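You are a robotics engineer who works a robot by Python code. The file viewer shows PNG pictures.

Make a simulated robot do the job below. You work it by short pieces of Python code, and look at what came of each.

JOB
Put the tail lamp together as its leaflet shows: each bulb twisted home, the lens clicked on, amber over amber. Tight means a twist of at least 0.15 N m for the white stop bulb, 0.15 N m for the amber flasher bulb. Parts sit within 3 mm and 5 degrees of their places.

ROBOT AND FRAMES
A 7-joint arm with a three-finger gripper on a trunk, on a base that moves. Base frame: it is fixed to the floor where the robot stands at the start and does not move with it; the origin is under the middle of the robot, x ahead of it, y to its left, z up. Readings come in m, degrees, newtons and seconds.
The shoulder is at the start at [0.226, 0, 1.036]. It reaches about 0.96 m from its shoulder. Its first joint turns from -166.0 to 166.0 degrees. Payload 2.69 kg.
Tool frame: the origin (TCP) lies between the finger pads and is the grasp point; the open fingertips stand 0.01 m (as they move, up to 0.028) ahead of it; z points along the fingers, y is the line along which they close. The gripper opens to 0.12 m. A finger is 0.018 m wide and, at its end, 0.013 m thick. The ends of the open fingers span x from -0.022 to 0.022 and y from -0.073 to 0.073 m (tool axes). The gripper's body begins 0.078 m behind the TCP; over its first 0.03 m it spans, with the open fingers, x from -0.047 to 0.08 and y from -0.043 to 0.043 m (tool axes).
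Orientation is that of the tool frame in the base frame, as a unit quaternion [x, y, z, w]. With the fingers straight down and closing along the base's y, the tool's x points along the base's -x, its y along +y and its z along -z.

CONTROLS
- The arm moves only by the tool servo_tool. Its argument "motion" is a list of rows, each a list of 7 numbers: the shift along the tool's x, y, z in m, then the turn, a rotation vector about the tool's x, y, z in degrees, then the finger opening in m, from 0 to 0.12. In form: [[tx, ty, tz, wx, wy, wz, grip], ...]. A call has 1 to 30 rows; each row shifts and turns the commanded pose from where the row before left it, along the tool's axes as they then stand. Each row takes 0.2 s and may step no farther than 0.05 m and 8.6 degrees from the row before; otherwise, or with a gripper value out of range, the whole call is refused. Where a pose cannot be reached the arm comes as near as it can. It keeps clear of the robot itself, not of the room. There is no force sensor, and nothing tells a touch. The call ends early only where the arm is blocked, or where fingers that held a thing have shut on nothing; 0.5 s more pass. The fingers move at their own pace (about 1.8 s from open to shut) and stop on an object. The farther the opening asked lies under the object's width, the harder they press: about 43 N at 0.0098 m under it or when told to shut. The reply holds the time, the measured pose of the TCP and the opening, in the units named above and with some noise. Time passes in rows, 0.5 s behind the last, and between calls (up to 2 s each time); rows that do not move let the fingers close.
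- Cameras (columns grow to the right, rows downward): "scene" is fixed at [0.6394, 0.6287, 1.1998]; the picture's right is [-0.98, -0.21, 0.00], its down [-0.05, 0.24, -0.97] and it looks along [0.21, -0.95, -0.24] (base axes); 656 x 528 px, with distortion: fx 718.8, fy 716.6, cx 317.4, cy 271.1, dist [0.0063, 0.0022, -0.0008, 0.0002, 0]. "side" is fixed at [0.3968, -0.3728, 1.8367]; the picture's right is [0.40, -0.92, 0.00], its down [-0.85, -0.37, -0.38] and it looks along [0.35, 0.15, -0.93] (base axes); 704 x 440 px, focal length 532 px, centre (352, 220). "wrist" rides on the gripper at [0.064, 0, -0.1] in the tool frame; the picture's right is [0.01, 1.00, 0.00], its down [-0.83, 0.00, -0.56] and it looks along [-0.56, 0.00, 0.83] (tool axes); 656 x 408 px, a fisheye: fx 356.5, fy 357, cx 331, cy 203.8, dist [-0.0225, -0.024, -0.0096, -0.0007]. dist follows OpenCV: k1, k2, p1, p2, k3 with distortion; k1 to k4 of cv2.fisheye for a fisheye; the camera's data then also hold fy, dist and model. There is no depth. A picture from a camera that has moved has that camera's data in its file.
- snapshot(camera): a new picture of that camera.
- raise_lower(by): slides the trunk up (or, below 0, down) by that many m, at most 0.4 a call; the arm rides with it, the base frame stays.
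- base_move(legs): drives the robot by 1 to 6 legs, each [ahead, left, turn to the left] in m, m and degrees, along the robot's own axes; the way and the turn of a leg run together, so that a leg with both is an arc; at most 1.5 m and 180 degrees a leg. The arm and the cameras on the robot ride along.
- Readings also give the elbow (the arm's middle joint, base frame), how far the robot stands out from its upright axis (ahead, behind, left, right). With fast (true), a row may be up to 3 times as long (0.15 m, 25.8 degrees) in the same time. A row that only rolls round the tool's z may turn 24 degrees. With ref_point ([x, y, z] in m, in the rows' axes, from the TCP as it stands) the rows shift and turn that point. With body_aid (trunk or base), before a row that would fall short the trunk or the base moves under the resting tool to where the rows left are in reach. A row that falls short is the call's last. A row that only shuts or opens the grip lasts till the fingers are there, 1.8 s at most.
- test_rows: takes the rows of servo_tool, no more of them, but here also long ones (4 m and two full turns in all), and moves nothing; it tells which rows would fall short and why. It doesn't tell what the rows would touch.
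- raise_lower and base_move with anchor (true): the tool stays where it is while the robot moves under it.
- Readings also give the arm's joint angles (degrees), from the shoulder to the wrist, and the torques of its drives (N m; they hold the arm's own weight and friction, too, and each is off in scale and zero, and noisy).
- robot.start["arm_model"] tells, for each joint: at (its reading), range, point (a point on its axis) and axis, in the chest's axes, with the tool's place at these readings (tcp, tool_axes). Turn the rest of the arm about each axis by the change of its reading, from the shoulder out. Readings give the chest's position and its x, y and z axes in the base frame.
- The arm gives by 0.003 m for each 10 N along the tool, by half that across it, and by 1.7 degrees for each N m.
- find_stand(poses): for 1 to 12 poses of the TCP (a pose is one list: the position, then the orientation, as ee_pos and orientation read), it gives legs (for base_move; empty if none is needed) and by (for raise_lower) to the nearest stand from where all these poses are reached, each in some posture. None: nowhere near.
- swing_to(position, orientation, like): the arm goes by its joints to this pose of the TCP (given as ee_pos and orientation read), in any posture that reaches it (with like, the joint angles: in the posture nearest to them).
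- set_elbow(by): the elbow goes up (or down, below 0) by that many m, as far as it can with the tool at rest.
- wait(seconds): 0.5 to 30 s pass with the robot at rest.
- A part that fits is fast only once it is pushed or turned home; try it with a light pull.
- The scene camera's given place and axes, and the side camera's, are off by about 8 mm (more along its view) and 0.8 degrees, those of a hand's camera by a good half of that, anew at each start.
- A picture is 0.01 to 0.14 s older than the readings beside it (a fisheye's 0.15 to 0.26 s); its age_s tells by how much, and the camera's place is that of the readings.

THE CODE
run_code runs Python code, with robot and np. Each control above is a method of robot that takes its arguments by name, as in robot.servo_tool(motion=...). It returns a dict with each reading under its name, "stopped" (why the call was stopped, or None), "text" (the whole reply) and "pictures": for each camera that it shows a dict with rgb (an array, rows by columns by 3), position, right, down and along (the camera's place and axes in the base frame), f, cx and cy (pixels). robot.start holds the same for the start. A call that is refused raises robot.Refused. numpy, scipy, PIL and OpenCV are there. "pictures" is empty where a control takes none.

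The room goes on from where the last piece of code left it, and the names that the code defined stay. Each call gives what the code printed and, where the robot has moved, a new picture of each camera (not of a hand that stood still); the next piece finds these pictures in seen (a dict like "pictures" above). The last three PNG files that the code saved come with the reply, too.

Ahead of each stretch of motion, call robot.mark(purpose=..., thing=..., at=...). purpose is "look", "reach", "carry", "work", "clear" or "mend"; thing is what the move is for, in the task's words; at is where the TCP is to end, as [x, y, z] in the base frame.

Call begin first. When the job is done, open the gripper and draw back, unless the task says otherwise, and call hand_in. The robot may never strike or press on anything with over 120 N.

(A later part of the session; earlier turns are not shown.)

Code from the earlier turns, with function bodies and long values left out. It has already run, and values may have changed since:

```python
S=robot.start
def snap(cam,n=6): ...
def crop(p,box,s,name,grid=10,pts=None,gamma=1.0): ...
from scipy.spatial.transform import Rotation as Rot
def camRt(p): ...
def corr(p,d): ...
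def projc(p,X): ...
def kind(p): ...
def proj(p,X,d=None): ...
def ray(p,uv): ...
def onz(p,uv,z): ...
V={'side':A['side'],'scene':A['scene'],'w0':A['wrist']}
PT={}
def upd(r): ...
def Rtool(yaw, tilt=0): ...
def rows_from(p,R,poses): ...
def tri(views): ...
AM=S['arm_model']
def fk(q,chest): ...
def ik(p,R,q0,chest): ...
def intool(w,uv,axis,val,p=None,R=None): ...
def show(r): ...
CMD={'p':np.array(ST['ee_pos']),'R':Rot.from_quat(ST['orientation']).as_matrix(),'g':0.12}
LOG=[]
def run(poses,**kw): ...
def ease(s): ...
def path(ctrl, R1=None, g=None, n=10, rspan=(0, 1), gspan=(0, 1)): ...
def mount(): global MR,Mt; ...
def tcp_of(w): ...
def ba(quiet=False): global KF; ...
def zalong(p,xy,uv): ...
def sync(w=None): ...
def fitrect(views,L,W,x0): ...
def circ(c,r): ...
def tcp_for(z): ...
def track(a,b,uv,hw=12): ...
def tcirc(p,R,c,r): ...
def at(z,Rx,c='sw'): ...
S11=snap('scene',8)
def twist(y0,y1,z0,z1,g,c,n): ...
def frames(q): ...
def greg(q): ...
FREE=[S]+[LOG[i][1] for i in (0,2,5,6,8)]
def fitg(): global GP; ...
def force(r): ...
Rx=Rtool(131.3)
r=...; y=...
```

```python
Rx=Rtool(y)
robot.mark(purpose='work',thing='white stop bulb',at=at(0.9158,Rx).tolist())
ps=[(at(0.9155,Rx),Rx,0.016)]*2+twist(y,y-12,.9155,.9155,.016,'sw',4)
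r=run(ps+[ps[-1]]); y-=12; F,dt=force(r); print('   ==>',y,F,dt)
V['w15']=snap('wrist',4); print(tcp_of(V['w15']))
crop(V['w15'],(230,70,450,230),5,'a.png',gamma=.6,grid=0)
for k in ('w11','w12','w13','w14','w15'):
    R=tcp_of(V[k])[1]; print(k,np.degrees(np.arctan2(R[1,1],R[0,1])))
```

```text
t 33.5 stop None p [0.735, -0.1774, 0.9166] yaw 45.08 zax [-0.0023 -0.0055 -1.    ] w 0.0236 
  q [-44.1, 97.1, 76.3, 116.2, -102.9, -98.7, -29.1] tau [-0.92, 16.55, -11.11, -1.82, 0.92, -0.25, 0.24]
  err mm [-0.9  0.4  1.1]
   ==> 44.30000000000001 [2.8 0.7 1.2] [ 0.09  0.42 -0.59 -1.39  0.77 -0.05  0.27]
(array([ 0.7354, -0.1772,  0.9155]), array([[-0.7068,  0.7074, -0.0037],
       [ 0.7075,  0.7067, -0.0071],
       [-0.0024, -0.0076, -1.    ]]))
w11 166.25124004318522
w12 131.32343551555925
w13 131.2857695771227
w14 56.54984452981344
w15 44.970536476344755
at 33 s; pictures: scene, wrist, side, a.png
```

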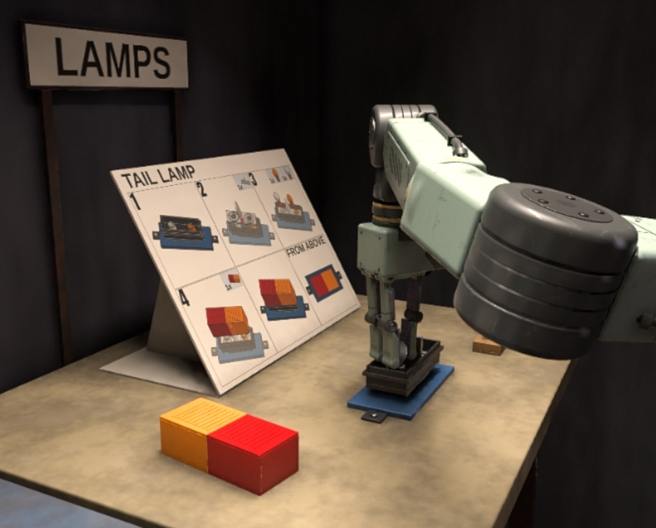

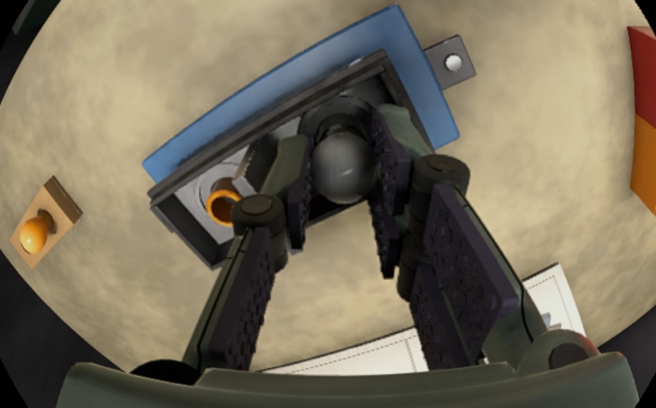

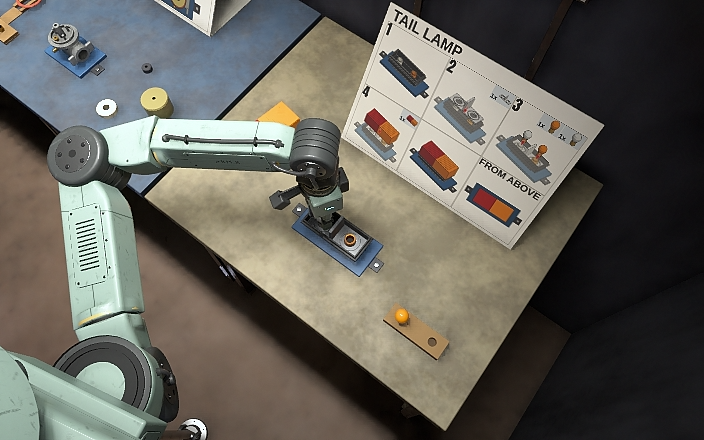

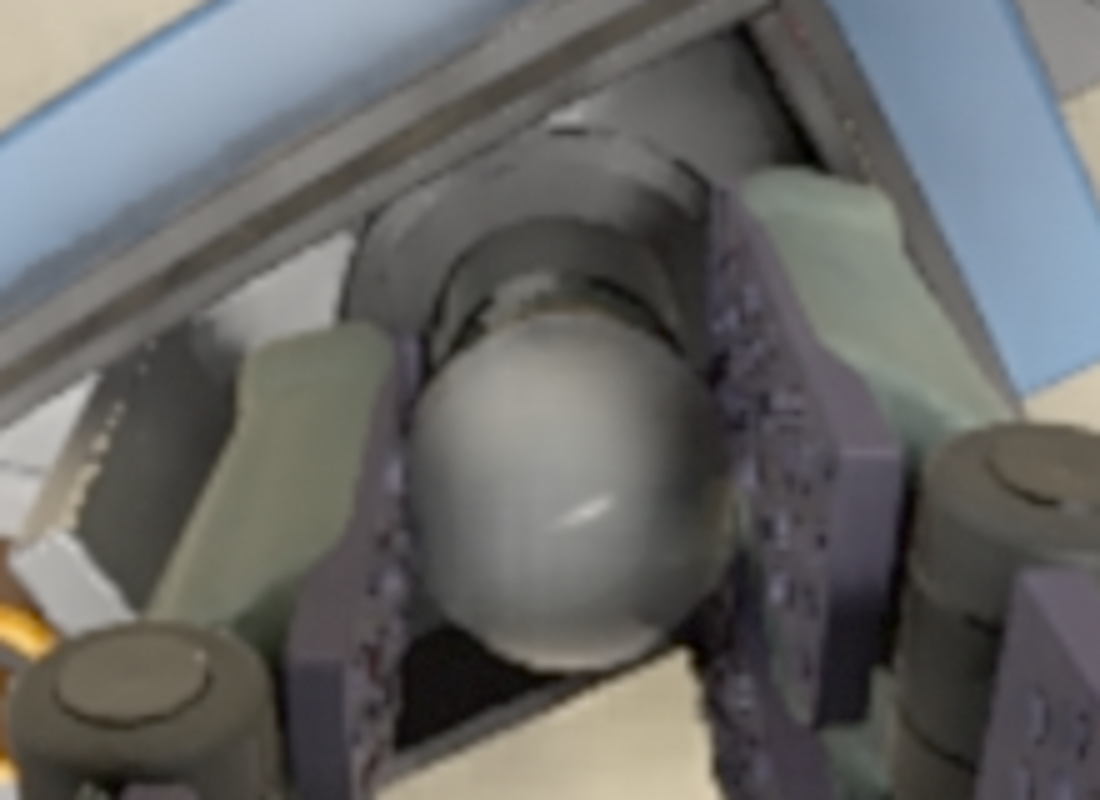

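```python
Rx=Rtool(y)
robot.mark(purpose='work',thing='white stop bulb',at=at(0.918,Rx).tolist())
r=run([(at(0.918,Rx),Rx,0.016)]*2); F,dt=force(r); print('   ==>',y,F,dt)
V['w16']=snap('wrist',4); print(tcp_of(V['w16'])[0])
print(track(V['w15'],V['w16'],[(454,62),(222,207),(343,195)]))
```

```text
t 34.0 stop None p [0.7349, -0.1775, 0.9166] yaw 44.82 zax [-0.0034 -0.0029 -1.    ] w 0.0236 
  q [-44.1, 97.1, 76.2, 116.3, -102.8, -98.8, -29.0] tau [-1.55, 18.66, -12.47, -1.42, 0.91, -0.24, 0.25]
  err mm [-1.   0.3 -1.4]
   ==> 44.30000000000001 [2.7 1.  6. ] [-0.54  2.55 -1.96 -0.98  0.76 -0.04  0.28]
[ 0.7353 -0.1772  0.9154]
[[-1.02 -2.06  0.99]
 [ 1.69  2.38  0.97]
 [ 1.    0.17  0.95]]
at 34 s; pictures: scene, wrist, side
```

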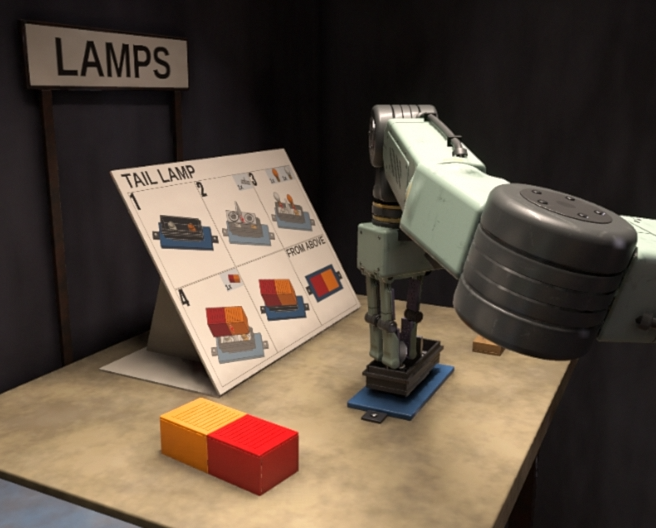

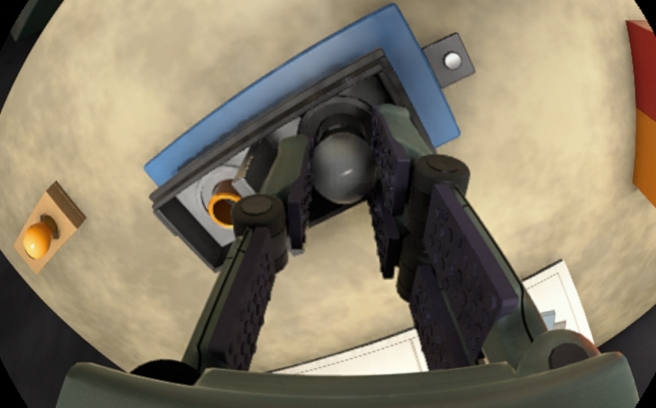

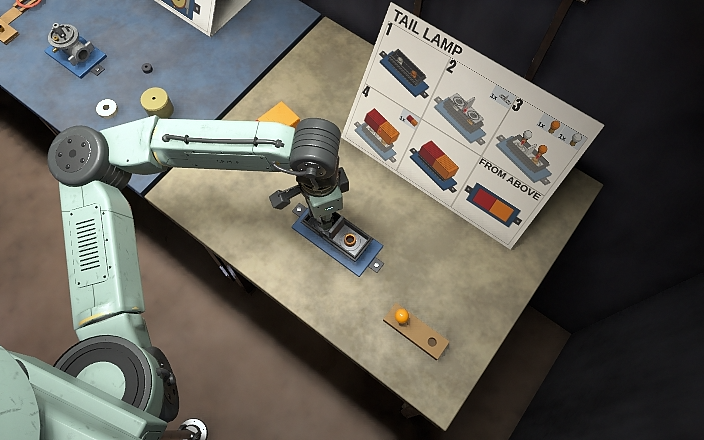

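```python
robot.mark(purpose='clear',thing='white stop bulb',at=at(0.96,Rx).tolist())
ps=[(at(0.916,Rx),Rx,0.0285),(at(0.916,Rx),Rx,0.0285),(at(0.916,Rx),Rx,0.0285)]+[(at(z,Rx),Rx,g) for z,g in ((.920,.0285),(.930,.0285),(.944,.0285),(.955,.0285),(.960,.036))]
r=run(ps); print(*force(r))
sync(); V['w17']=snap('wrist',3)
GA=PT['ba']+[0.0003,0,0.0185]; Rp=Rtool(15)
ps=path([CMD['p']+[-0.015,-0.03,0.03],GA+[0,0,0.115],GA+[0,0,0.06],GA],Rp,0.048,n=14,rspan=(0,0.8),gspan=(0,.5))
print(np.array([p[0] for p in ps]))
robot.mark(purpose='reach',thing='amber flasher bulb',at=GA.tolist())
r=run(ps)
V['w18']=snap('wrist',6); print(tcp_of(V['w18'])); S18=snap('scene',6)
crop(V['w17'],(160,0,520,230),3,'a.png',gamma=.6,grid=0)
crop(V['w18'],(240,70,450,240),5,'b.png',gamma=.8,pts=proj(V['w18'],PT['ba']))
crop(S18,(355,320,450,400),10,'c.png',gamma=.7,pts=proj(S18,[[*PT['sw'][:2],.902]]))
```

```text
t 36.2 stop None p [0.7372, -0.1783, 0.9611] yaw 44.31 zax [-0.0013 -0.0082 -1.    ] w 0.0364 
  q [-44.5, 103.8, 74.1, 113.5, -109.3, -98.3, -26.7] tau [-0.88, 15.97, -10.11, -1.77, 0.12, -0.29, -0.05]
  err mm [ 1.3 -0.5  1.1]
[-0.2  0.2 -0.2] [ 0.13  0.05  0.22 -0.2  -0.03 -0.09 -0.02]
true tcp [ 0.7363 -0.1777  0.9609] yaw 44.28 z [ 0.     -0.0065 -1.    ] vs cmd mm [0.3 0.1 0.9]
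[[ 0.7355 -0.1793  0.9624]
 [ 0.7322 -0.1856  0.9667]
 [ 0.7248 -0.1996  0.973 ]
 [ 0.712  -0.2234  0.98  ]
 [ 0.6943 -0.2558  0.9854]
 [ 0.6743 -0.2924  0.9869]
 [ 0.6555 -0.3268  0.9827]
 [ 0.6407 -0.3537  0.9723]
 [ 0.6313 -0.3709  0.9571]
 [ 0.6265 -0.3796  0.9395]
 [ 0.6247 -0.3828  0.9226]
 [ 0.6243 -0.3836  0.9089]
 [ 0.6242 -0.3837  0.9001]
 [ 0.6242 -0.3837  0.8971]]
t 39.4 stop None p [0.6254, -0.384, 0.8959] yaw 15.37 zax [ 0.0033  0.0076 -1.    ] w 0.0476 
  q [-12.6, 103.8, 83.9, 115.3, -105.0, -89.9, -28.6] tau [-1.44, 16.01, -10.7, -1.1, 0.16, -0.18, -0.05]
  err mm [ 1.2 -0.3 -1.2]
(array([ 0.6232, -0.3832,  0.8964]), array([[-0.2642,  0.9645,  0.003 ],
       [ 0.9645,  0.2642,  0.0032],
       [ 0.0023,  0.0038, -1.    ]]))
at 39 s; pictures: scene, wrist, side, a.png, b.png, c.png
```

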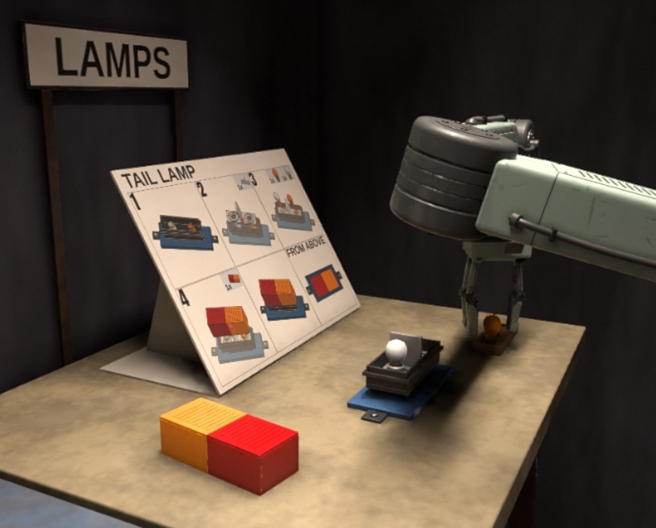

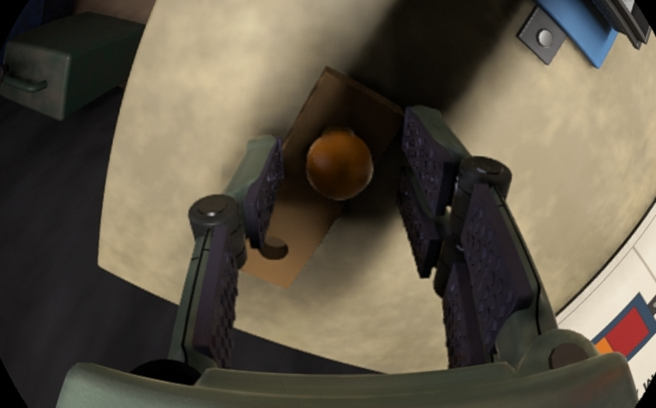

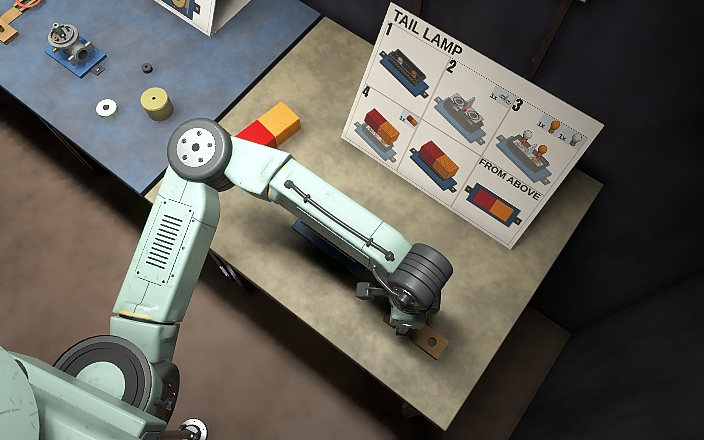

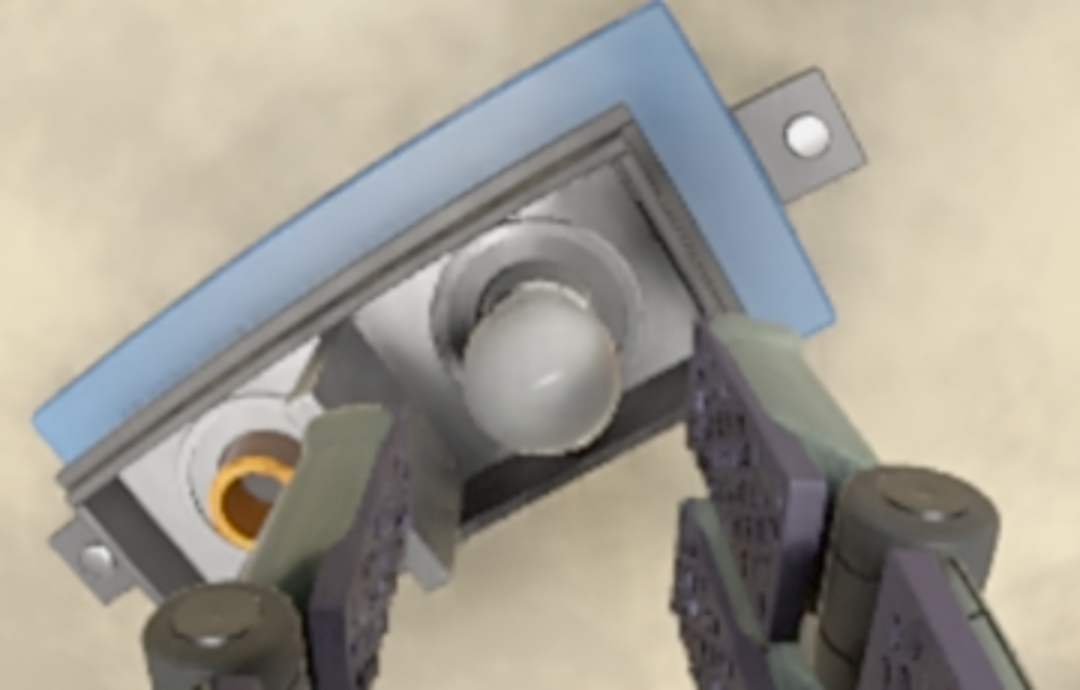

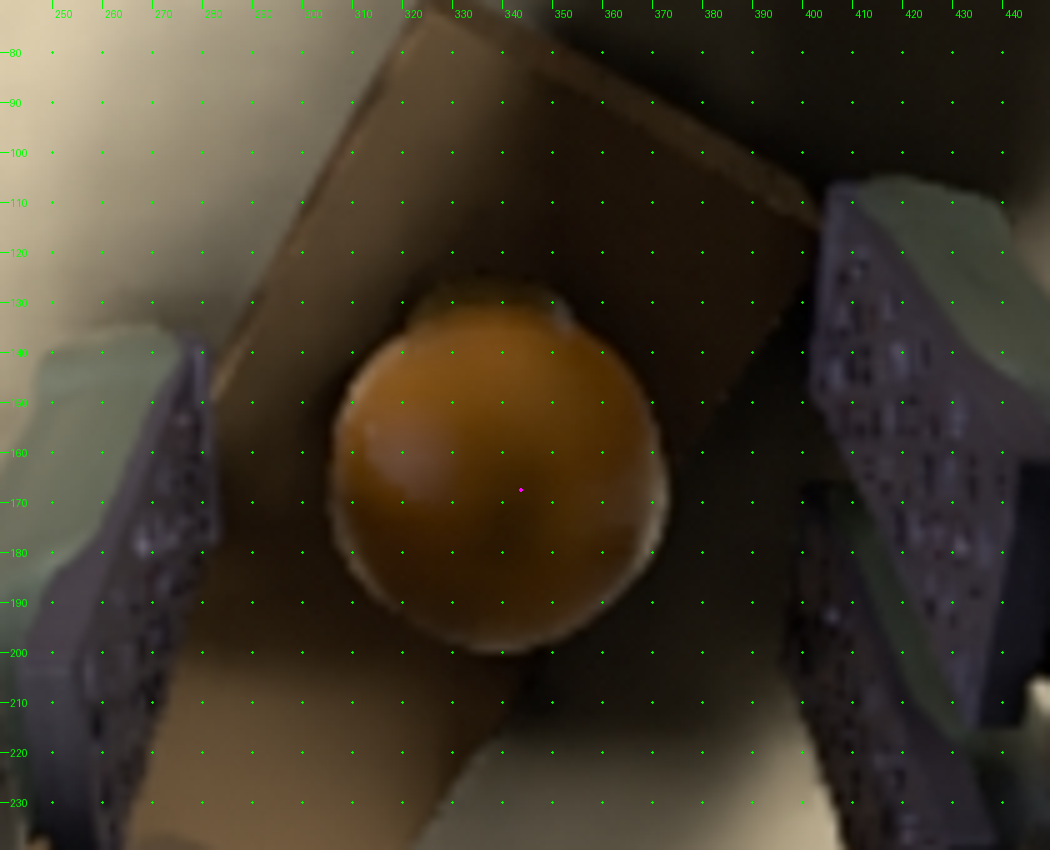

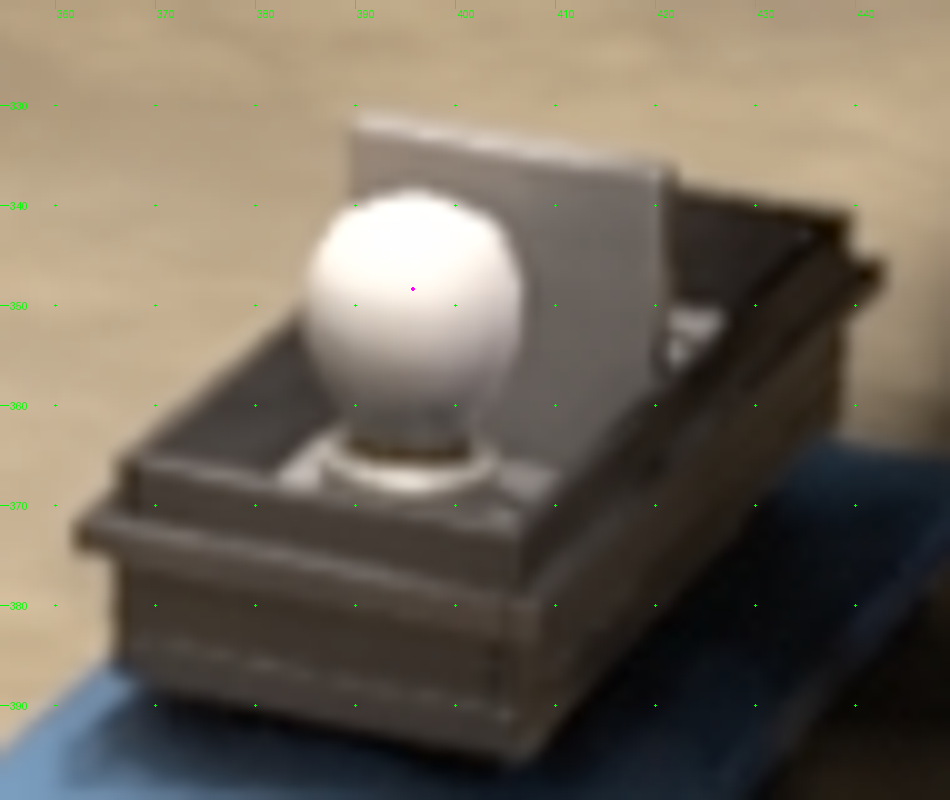

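```python
p,R=sync(V['w18'])
c=onz(V['w18'],[(339.3,166.3)],0.8792)[0]; print(c,R.T@(c-p))
GA=c+[0,0,0.018]
robot.mark(purpose='reach',thing='amber flasher bulb',at=GA.tolist())
r=run([(GA,Rp,0.036),(GA,Rp,0.028),(GA,Rp,0.016)]); print(*force(r))
assert 0.021<r['width']<0.026
W=np.array([*PT['sa'][:2],0.942]); Ri=Rtool(-13.7)
ps=path([GA+[0,0,0.055],GA+[0,0,0.11],W+[0,0,0.065],W+[0,0,0.045],W],Ri,0.016,n=16,rspan=(0.2,0.85))
print(np.array([q[0] for q in ps]))
robot.mark(purpose='carry',thing='amber flasher bulb',at=[W[0],W[1],0.92])
r=run(ps+[ps[-1]])
V['w19']=snap('wrist',6); print(tcp_of(V['w19'])); S19=snap('scene',8); D19=snap('side',6)
p,R=tcp_of(V['w19']); o3=np.array([0.0006,0.0004,0.0512])
pts=np.r_[circ(PT['sa'],.008),tcirc(p,R,o3,.0075)]
crop(V['w19'],(305,90,375,150),14,'a.png',gamma=.7,pts=proj(V['w19'],pts))
crop(S19,(380,290,450,375),12,'b.png',gamma=.7,pts=proj(S19,pts))
crop(D19,(325,205,375,260),16,'c.png',gamma=.7,pts=proj(D19,pts))
```

```text
true tcp [ 0.6232 -0.3832  0.8964] yaw 15.32 z [ 0.003   0.0032 -1.    ] vs cmd mm [-1.   0.5 -0.7]
[ 0.6221 -0.3833  0.8792] [ 0.0001 -0.0012  0.0171]
t 40.7 stop None p [0.6231, -0.3856, 0.8977] yaw 14.79 zax [-0.0037 -0.0048 -1.    ] w 0.0239 
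  q [-13.0, 103.5, 83.4, 115.6, -105.1, -89.6, -28.2] tau [-0.99, 16.35, -10.78, -1.09, 0.1, -0.22, -0.06]
  err mm [ 1.  -2.3  0.5]
[-0.1  0.1  0.9] [ 0.02  0.32 -0.21 -0.05 -0.05 -0.02 -0.03]
[[ 0.6221 -0.3833  0.8998]
 [ 0.6221 -0.3832  0.9076]
 [ 0.6226 -0.3826  0.9201]
 [ 0.6245 -0.3797  0.9359]
 [ 0.6296 -0.3723  0.9533]
 [ 0.6393 -0.3582  0.9696]
 [ 0.6538 -0.337   0.9824]
 [ 0.6714 -0.3114  0.9899]
 [ 0.689  -0.2857  0.9915]
 [ 0.7035 -0.2645  0.9877]
 [ 0.7132 -0.2504  0.9798]
 [ 0.7183 -0.243   0.9697]
 [ 0.7203 -0.2401  0.9592]
 [ 0.7207 -0.2395  0.9502]
 [ 0.7208 -0.2394  0.9441]
 [ 0.7208 -0.2394  0.942 ]]
t 44.2 stop None p [0.7233, -0.241, 0.9431] yaw -13.81 zax [-0.0003 -0.0028 -1.    ] w 0.0239 
  q [-34.8, 100.2, 74.8, 113.2, -105.6, -99.5, 22.6] tau [-0.65, 16.76, -10.73, -0.86, 0.13, -0.18, -0.09]
  err mm [ 2.5 -1.6  1.1]
(array([ 0.7224, -0.2399,  0.941 ]), array([[ 0.2388,  0.9711, -0.0018],
       [ 0.971 , -0.2388, -0.0057],
       [-0.006 , -0.0004, -1.    ]]))
at 44 s; pictures: scene, wrist, side, a.png, b.png, c.png
```

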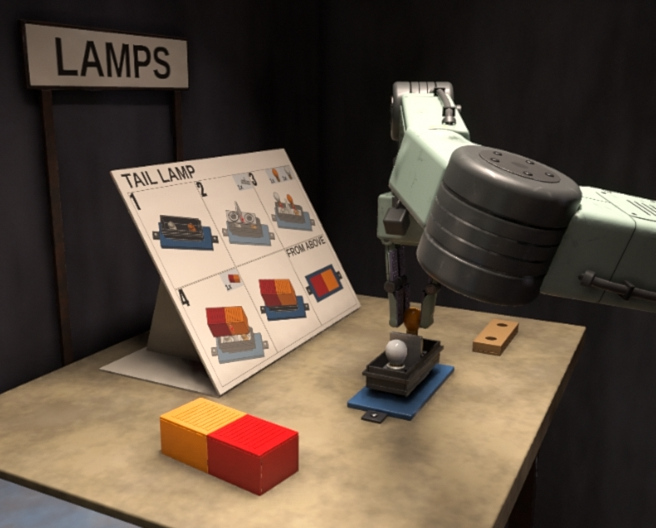

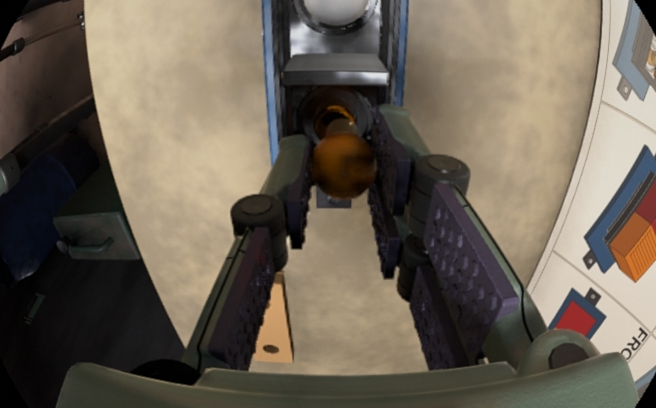

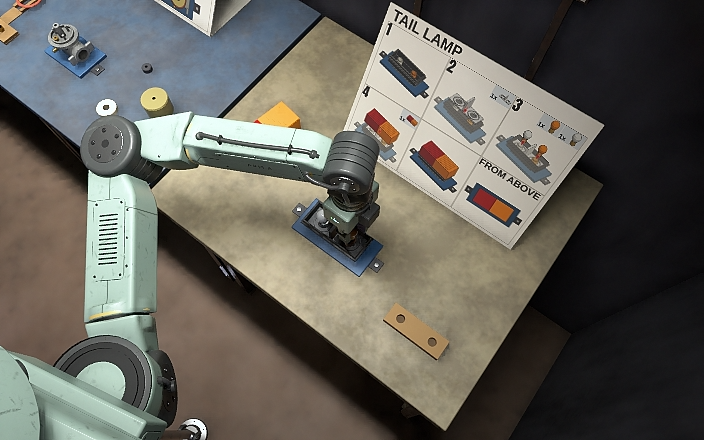

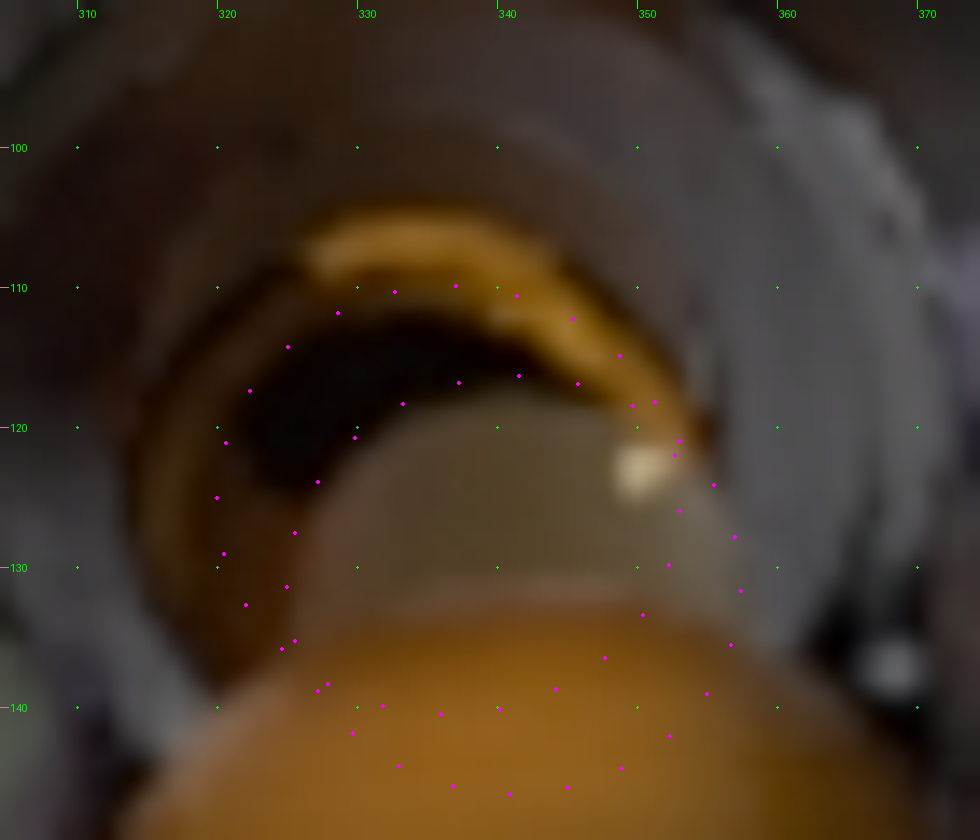

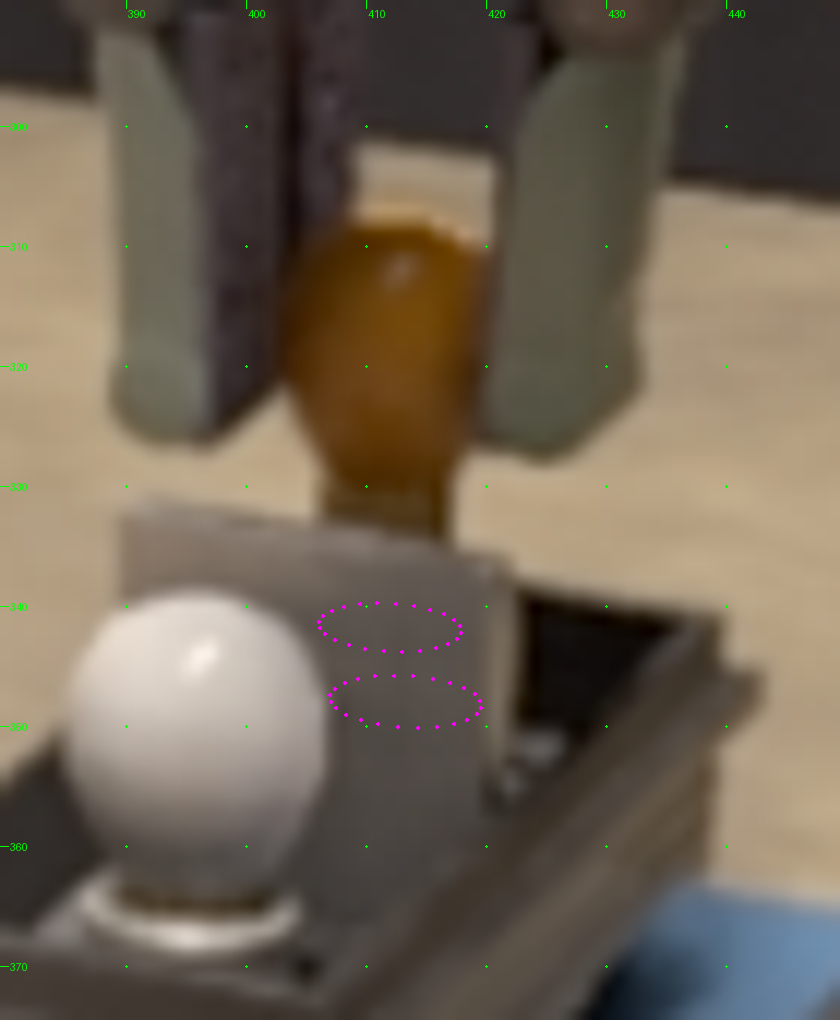

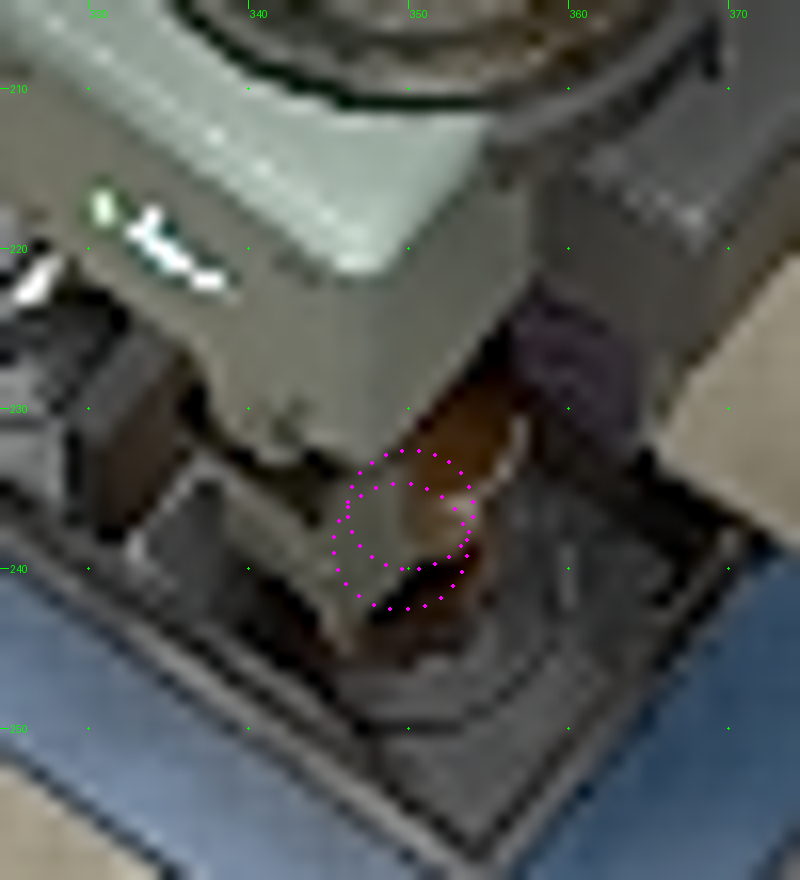

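```python
p,R=sync(V['w19'])
m=onz(V['w19'],[(334.5,125.0)],PT['sa'][2])[0]; print(m,m-PT['sa'])
CMD['p']=p-(m-PT['sa'])
ob=np.array([0.0003,0.0004,0])
robot.mark(purpose='carry',thing='amber flasher bulb',at=at(0.918,Ri,'sa').tolist())
r=run([(at(z,Ri,'sa'),Ri,0.016) for z in (0.9395,0.937,0.934,0.931,0.928,0.925,0.922,0.920,0.9185)]); print(*force(r))
V['w20']=snap('wrist',6); print(tcp_of(V['w20'])); S20=snap('scene',8)
crop(V['w20'],(260,70,430,220),6,'a.png',gamma=.6,pts=proj(V['w20'],np.r_[circ(PT['sa'],.0105)]))
crop(S20,(380,290,450,375),12,'b.png',gamma=.7,pts=proj(S20,[[*PT['sa'][:2],.9005],[*PT['sa'][:2],.914]]))
```

```text
true tcp [ 0.7224 -0.2399  0.941 ] yaw -13.82 z [-0.0018 -0.0057 -1.    ] vs cmd mm [ 1.6 -0.6 -1. ]
[ 0.7199 -0.2389  0.8817] [-0.0009  0.0005  0.    ]
t 46.2 stop None p [0.7202, -0.2396, 0.9221] yaw -13.81 zax [-0.0025  0.0031 -1.    ] w 0.0239 
  q [-35.1, 99.3, 77.2, 114.7, -104.1, -97.7, 22.1] tau [-0.59, 15.17, -9.12, -0.36, -0.03, -0.43, -0.02]
  err mm [-0.1 -0.   3.6]
[-0.9  0.5 -3.7] [ 0.42 -1.07  1.47  0.34 -0.18 -0.23  0.01]
(array([ 0.7194, -0.2399,  0.9207]), array([[ 0.2382,  0.9712, -0.004 ],
       [ 0.9712, -0.2382,  0.0007],
       [-0.0002, -0.0041, -1.    ]]))
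at 46 s; pictures: scene, wrist, side, a.png, b.png
```

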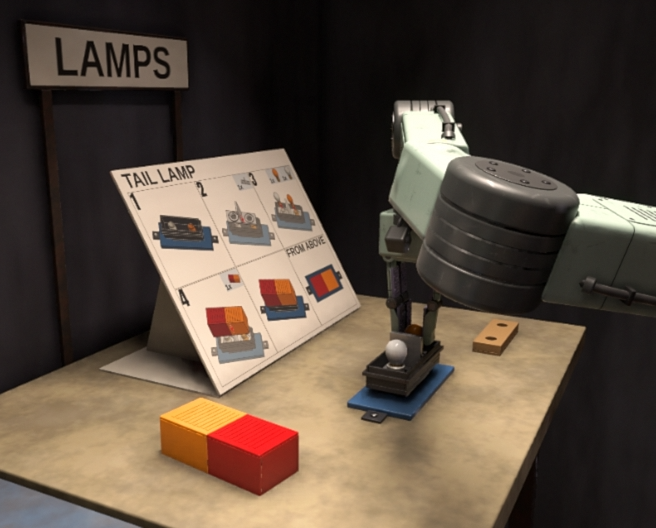

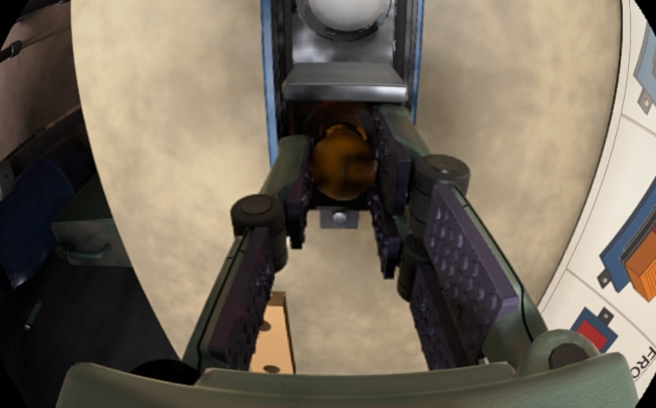

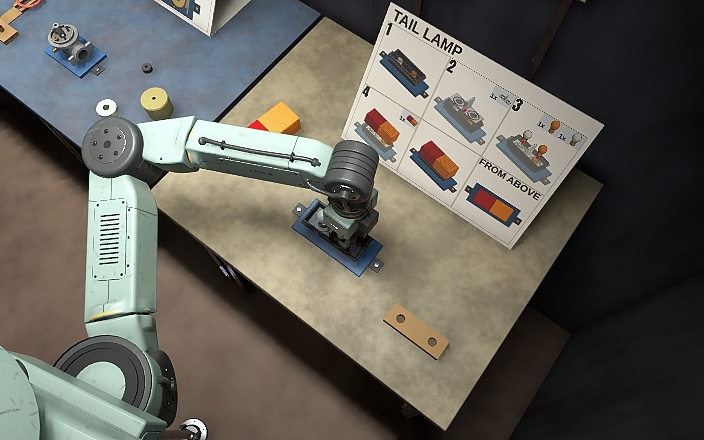

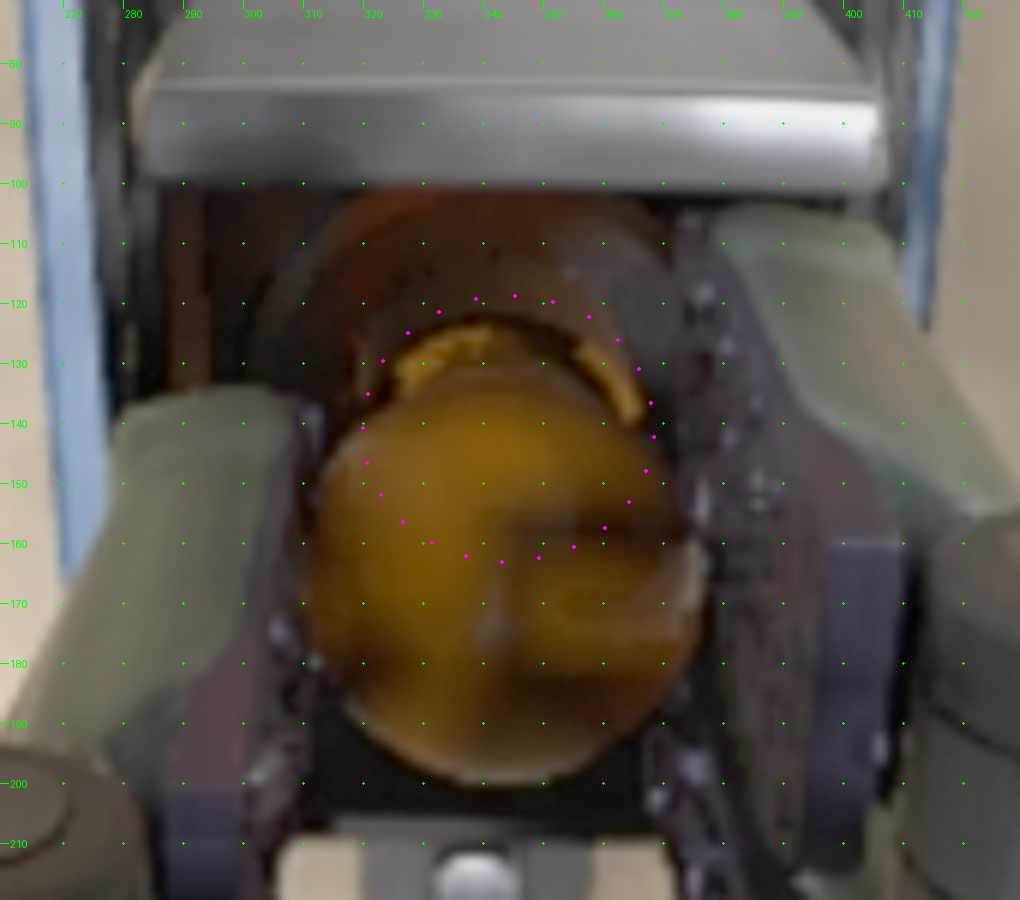

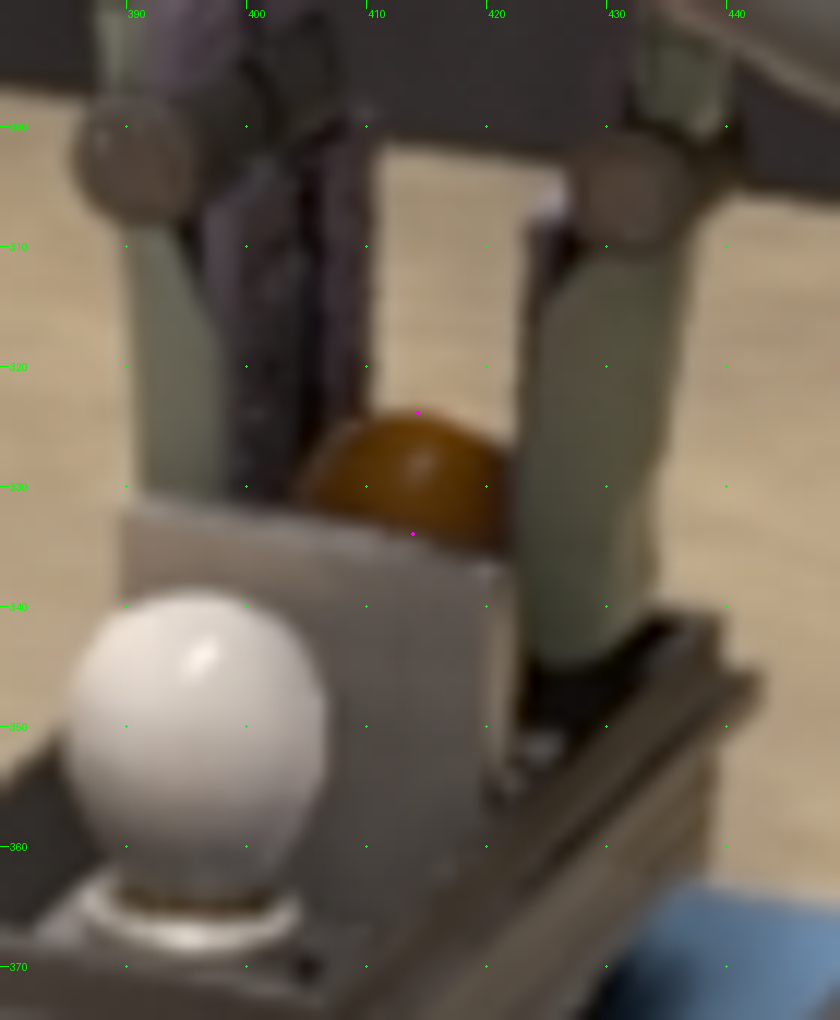

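```python
robot.mark(purpose='work',thing='amber flasher bulb',at=at(0.9175,Ri,'sa').tolist())
y=-13.7; z=.9175
for k,(d_,n) in enumerate([(63,8),(18,3),(18,3)]):
    ps=([(at(z,Ri,'sa'),Ri,.016)] if k==0 else [])+twist(y,y-d_,z,z,.016,'sa',n)
    r=run(ps); y-=d_; F,dt=force(r); print('   ==>',y,F,dt)
    if dt[6]>0.2 or np.abs(F[:2]).max()>10 or r['stopped']: break
V['w21']=snap('wrist',4); print(tcp_of(V['w21'])[0])
crop(V['w21'],(230,70,450,230),5,'a.png',gamma=.6,grid=0)
```

```text
t 48.6 stop None p [0.7202, -0.2409, 0.9202] yaw -76.67 zax [ 0.0053  0.0067 -1.    ] w 0.0239 
  q [-34.8, 97.7, 76.3, 115.1, -102.6, -99.2, 84.5] tau [-1.01, 15.86, -9.83, 0.02, 0.15, -0.31, 0.0]
  err mm [-0.2 -1.8  2.7]
   ==> -76.7 [-0.1  0.4 -2. ] [ 0.   -0.41  0.74  0.51  0.   -0.11  0.03]
t 49.6 stop None p [0.7205, -0.2409, 0.92] yaw -94.59 zax [ 0.0001  0.002  -1.    ] w 0.0239 
  q [-35.2, 99.3, 77.6, 115.0, -103.7, -97.4, 102.9] tau [-0.49, 16.0, -9.53, -0.31, -0.2, -0.36, 0.09]
  err mm [-0.  -1.9  2.5]
   ==> -94.7 [-1.4  0.3 -1.9] [ 0.52 -0.21  1.06  0.37 -0.35 -0.16  0.12]
t 50.5 stop None p [0.72, -0.2408, 0.9198] yaw -112.15 zax [ 0.0012  0.0059 -1.    ] w 0.0239 
  q [-34.8, 98.1, 76.5, 115.0, -103.0, -99.0, 120.1] tau [-0.55, 15.32, -9.83, -0.3, 0.28, -0.15, 0.13]
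  err mm [-0.7 -1.9  2.3]
   ==> -112.7 [ 0.4 -0.3 -2.8] [ 0.46 -0.94  0.74  0.25  0.13  0.05  0.16]
[ 0.72   -0.2379  0.92  ]
at 51 s; pictures: scene, wrist, side, a.png
```

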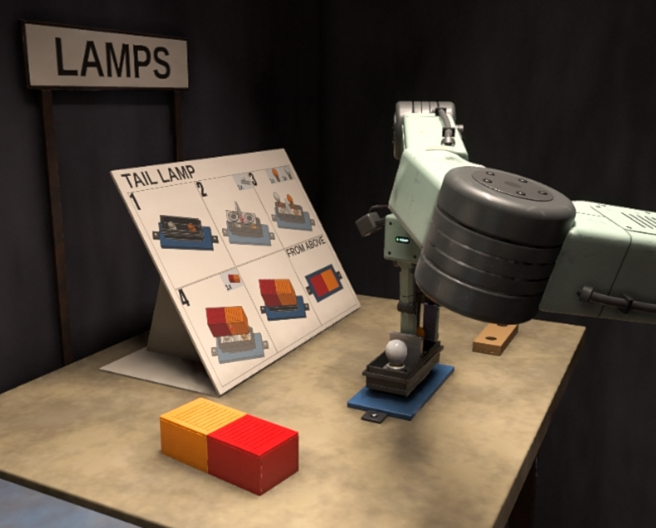

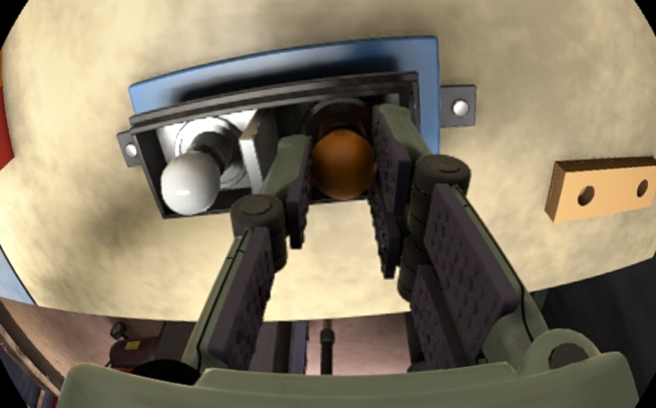

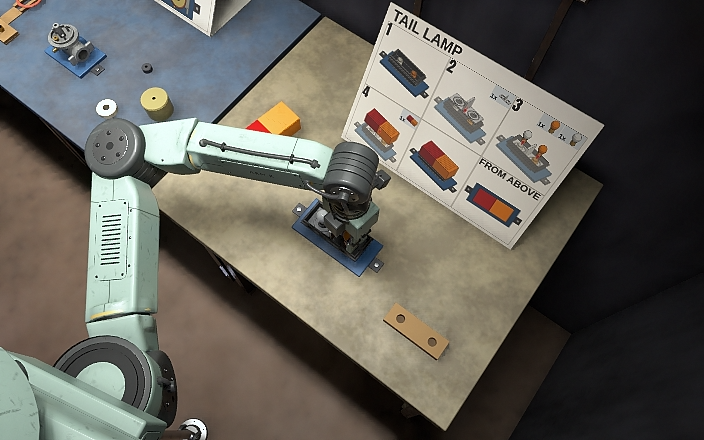

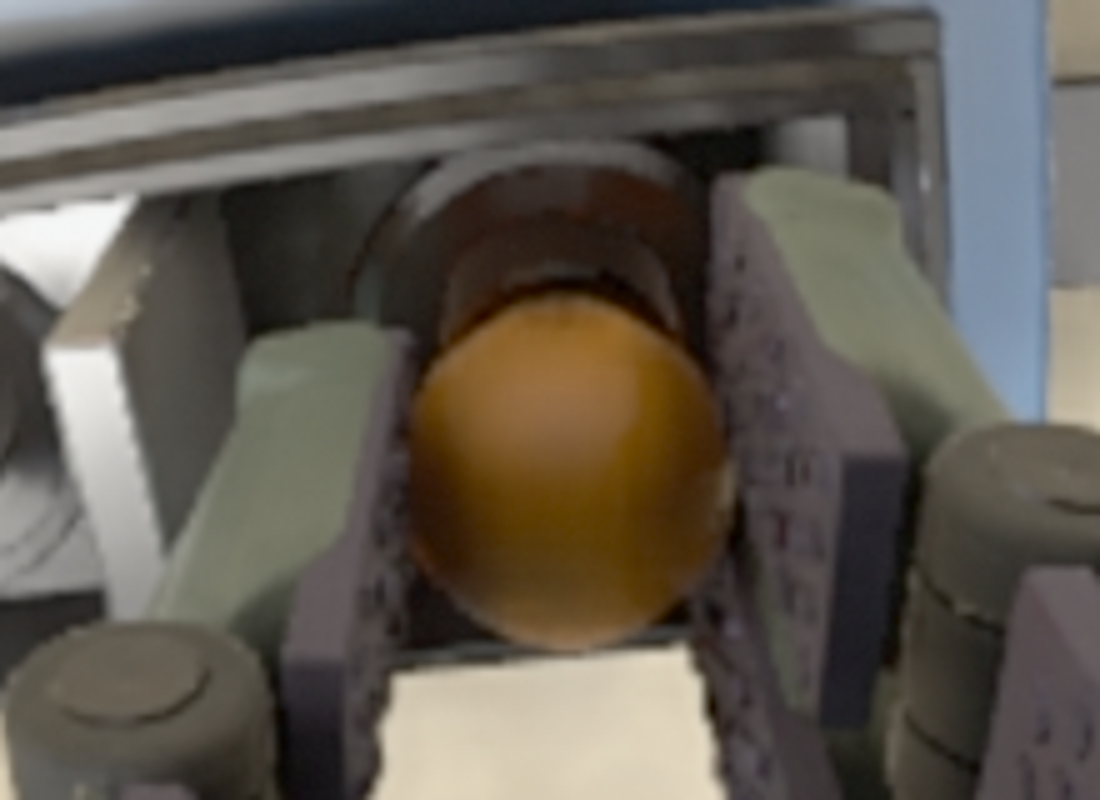

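```python
robot.mark(purpose='work',thing='amber flasher bulb',at=at(0.9175,Ri,'sa').tolist())
ps=twist(y,y-14,z,z,.016,'sa',4)
r=run(ps+[ps[-1]]); y-=14; F,dt=force(r); print('   ==>',y,F,dt)
V['w22']=snap('wrist',4); p,R=tcp_of(V['w22']); print(p,np.degrees(np.arctan2(R[1,1],R[0,1])))
crop(V['w22'],(230,70,450,230),5,'a.png',gamma=.6,grid=0)
```

```text
t 51.7 stop None p [0.7209, -0.24, 0.9194] yaw -126.00 zax [ 0.005   0.0026 -1.    ] w 0.0239 
  q [-34.6, 96.6, 75.9, 115.2, -101.9, -99.9, 133.6] tau [-1.02, 15.75, -9.07, 0.32, 0.13, -0.27, 0.33]
  err mm [ 0.1 -1.1  1.9]
   ==> -126.7 [-0.2  0.3 -3.8] [-0.01 -0.57  1.5   0.66 -0.02 -0.07  0.36]
[ 0.7207 -0.2385  0.9193] -126.05972243226778
at 52 s; pictures: scene, wrist, side, a.png
```

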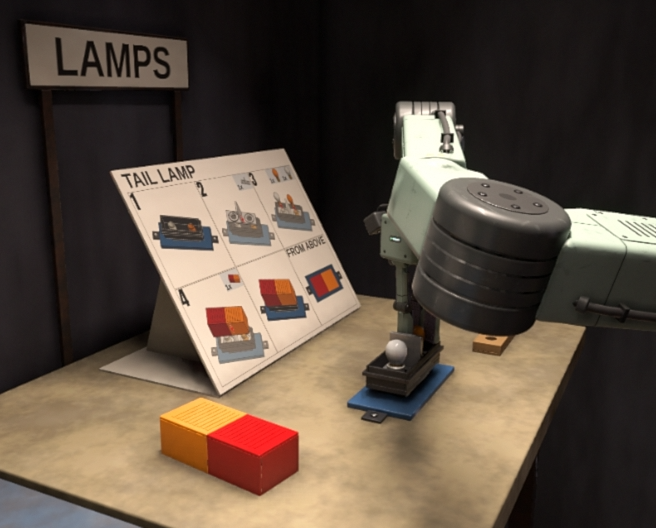

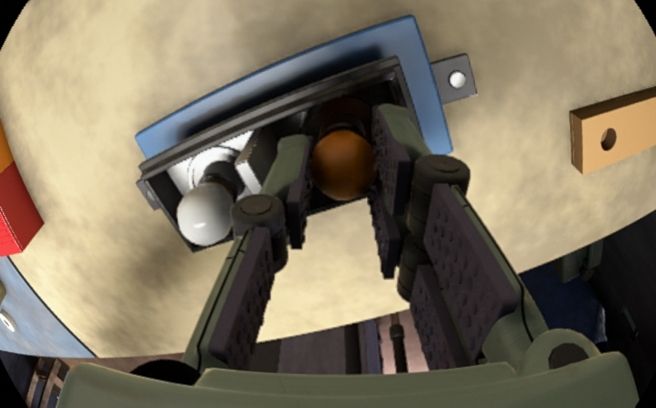

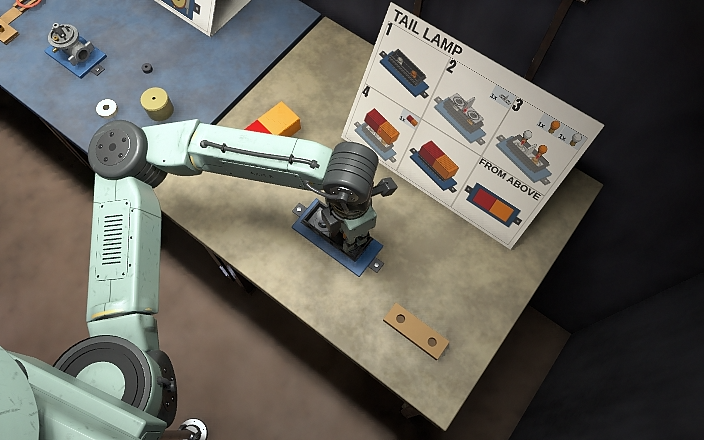

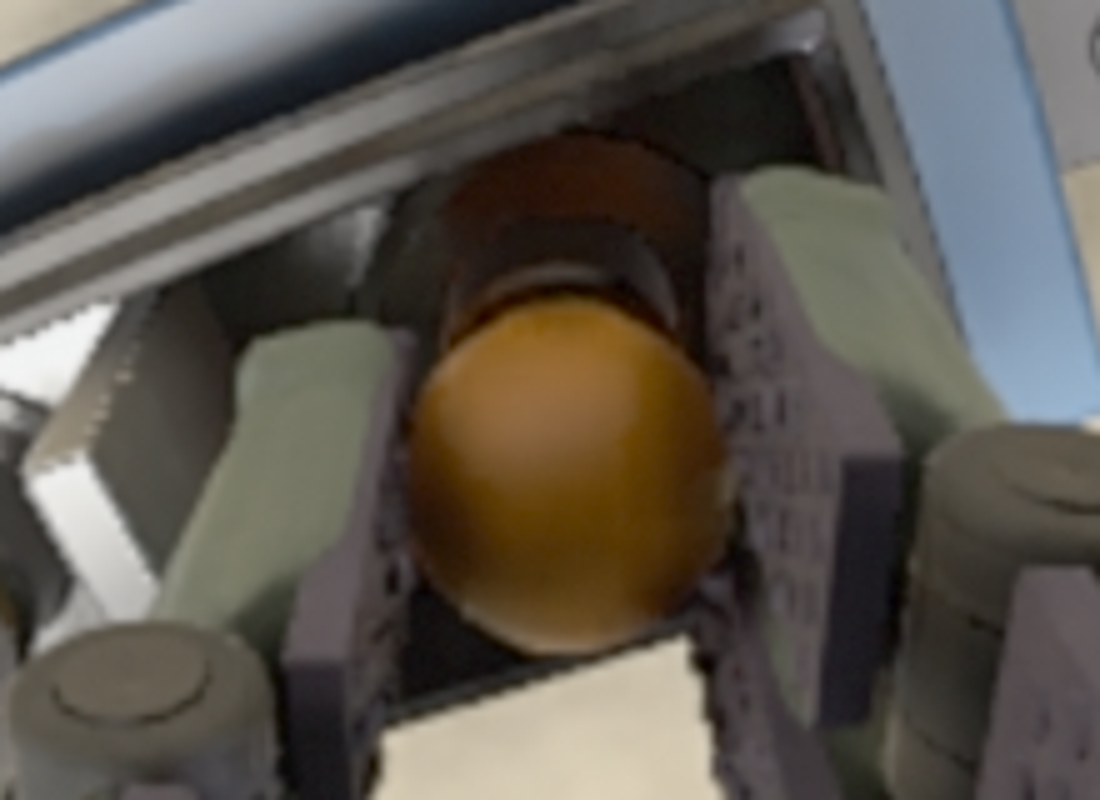

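```python
Rx=Rtool(y)
robot.mark(purpose='work',thing='amber flasher bulb',at=at(0.921,Rx,'sa').tolist())
r=run([(at(0.921,Rx,'sa'),Rx,0.016)]*2); F,dt=force(r); print('   ==>',y,F,dt)
V['w23']=snap('wrist',4); print(tcp_of(V['w23'])[0])
p,R=tcp_of(V['w11'])
print('tip heights at first seating',zalong(S11,(p+R@[-.021,.0195,.028])[:2],(406,365.2)),zalong(S11,(p+R@[-.008,-.0195,.028])[:2],(379.5,356.8)),'rim',PT['hNL'][2])
hp=np.array([PT[n] for n in PT if n[0] in 'hsp' or n in('b1','b2')])
crop(V['w16'],(130,0,490,290),3.4,'a.png',gamma=.55,grid=20,pts=proj(V['w16'],hp))
```

```text
t 52.2 stop None p [0.721, -0.2401, 0.9194] yaw -126.11 zax [ 0.0031  0.0032 -1.    ] w 0.0239 
  q [-34.6, 96.6, 75.7, 115.1, -102.0, -100.1, 133.7] tau [-0.82, 18.17, -13.58, -0.68, 0.35, -0.29, 0.3]
  err mm [ 0.2 -1.2 -1.6]
   ==> -126.7 [0.5 0.2 8. ] [ 0.19  1.83 -3.01 -0.34  0.2  -0.09  0.33]
[ 0.72   -0.2384  0.919 ]
tip heights at first seating (np.float64(0.8915970904207561), array([-2.6, -0.1])) (np.float64(0.8905520742959571), array([-3. , -0.1])) rim 0.8863640073032806
at 52 s; pictures: scene, wrist, side, a.png
```

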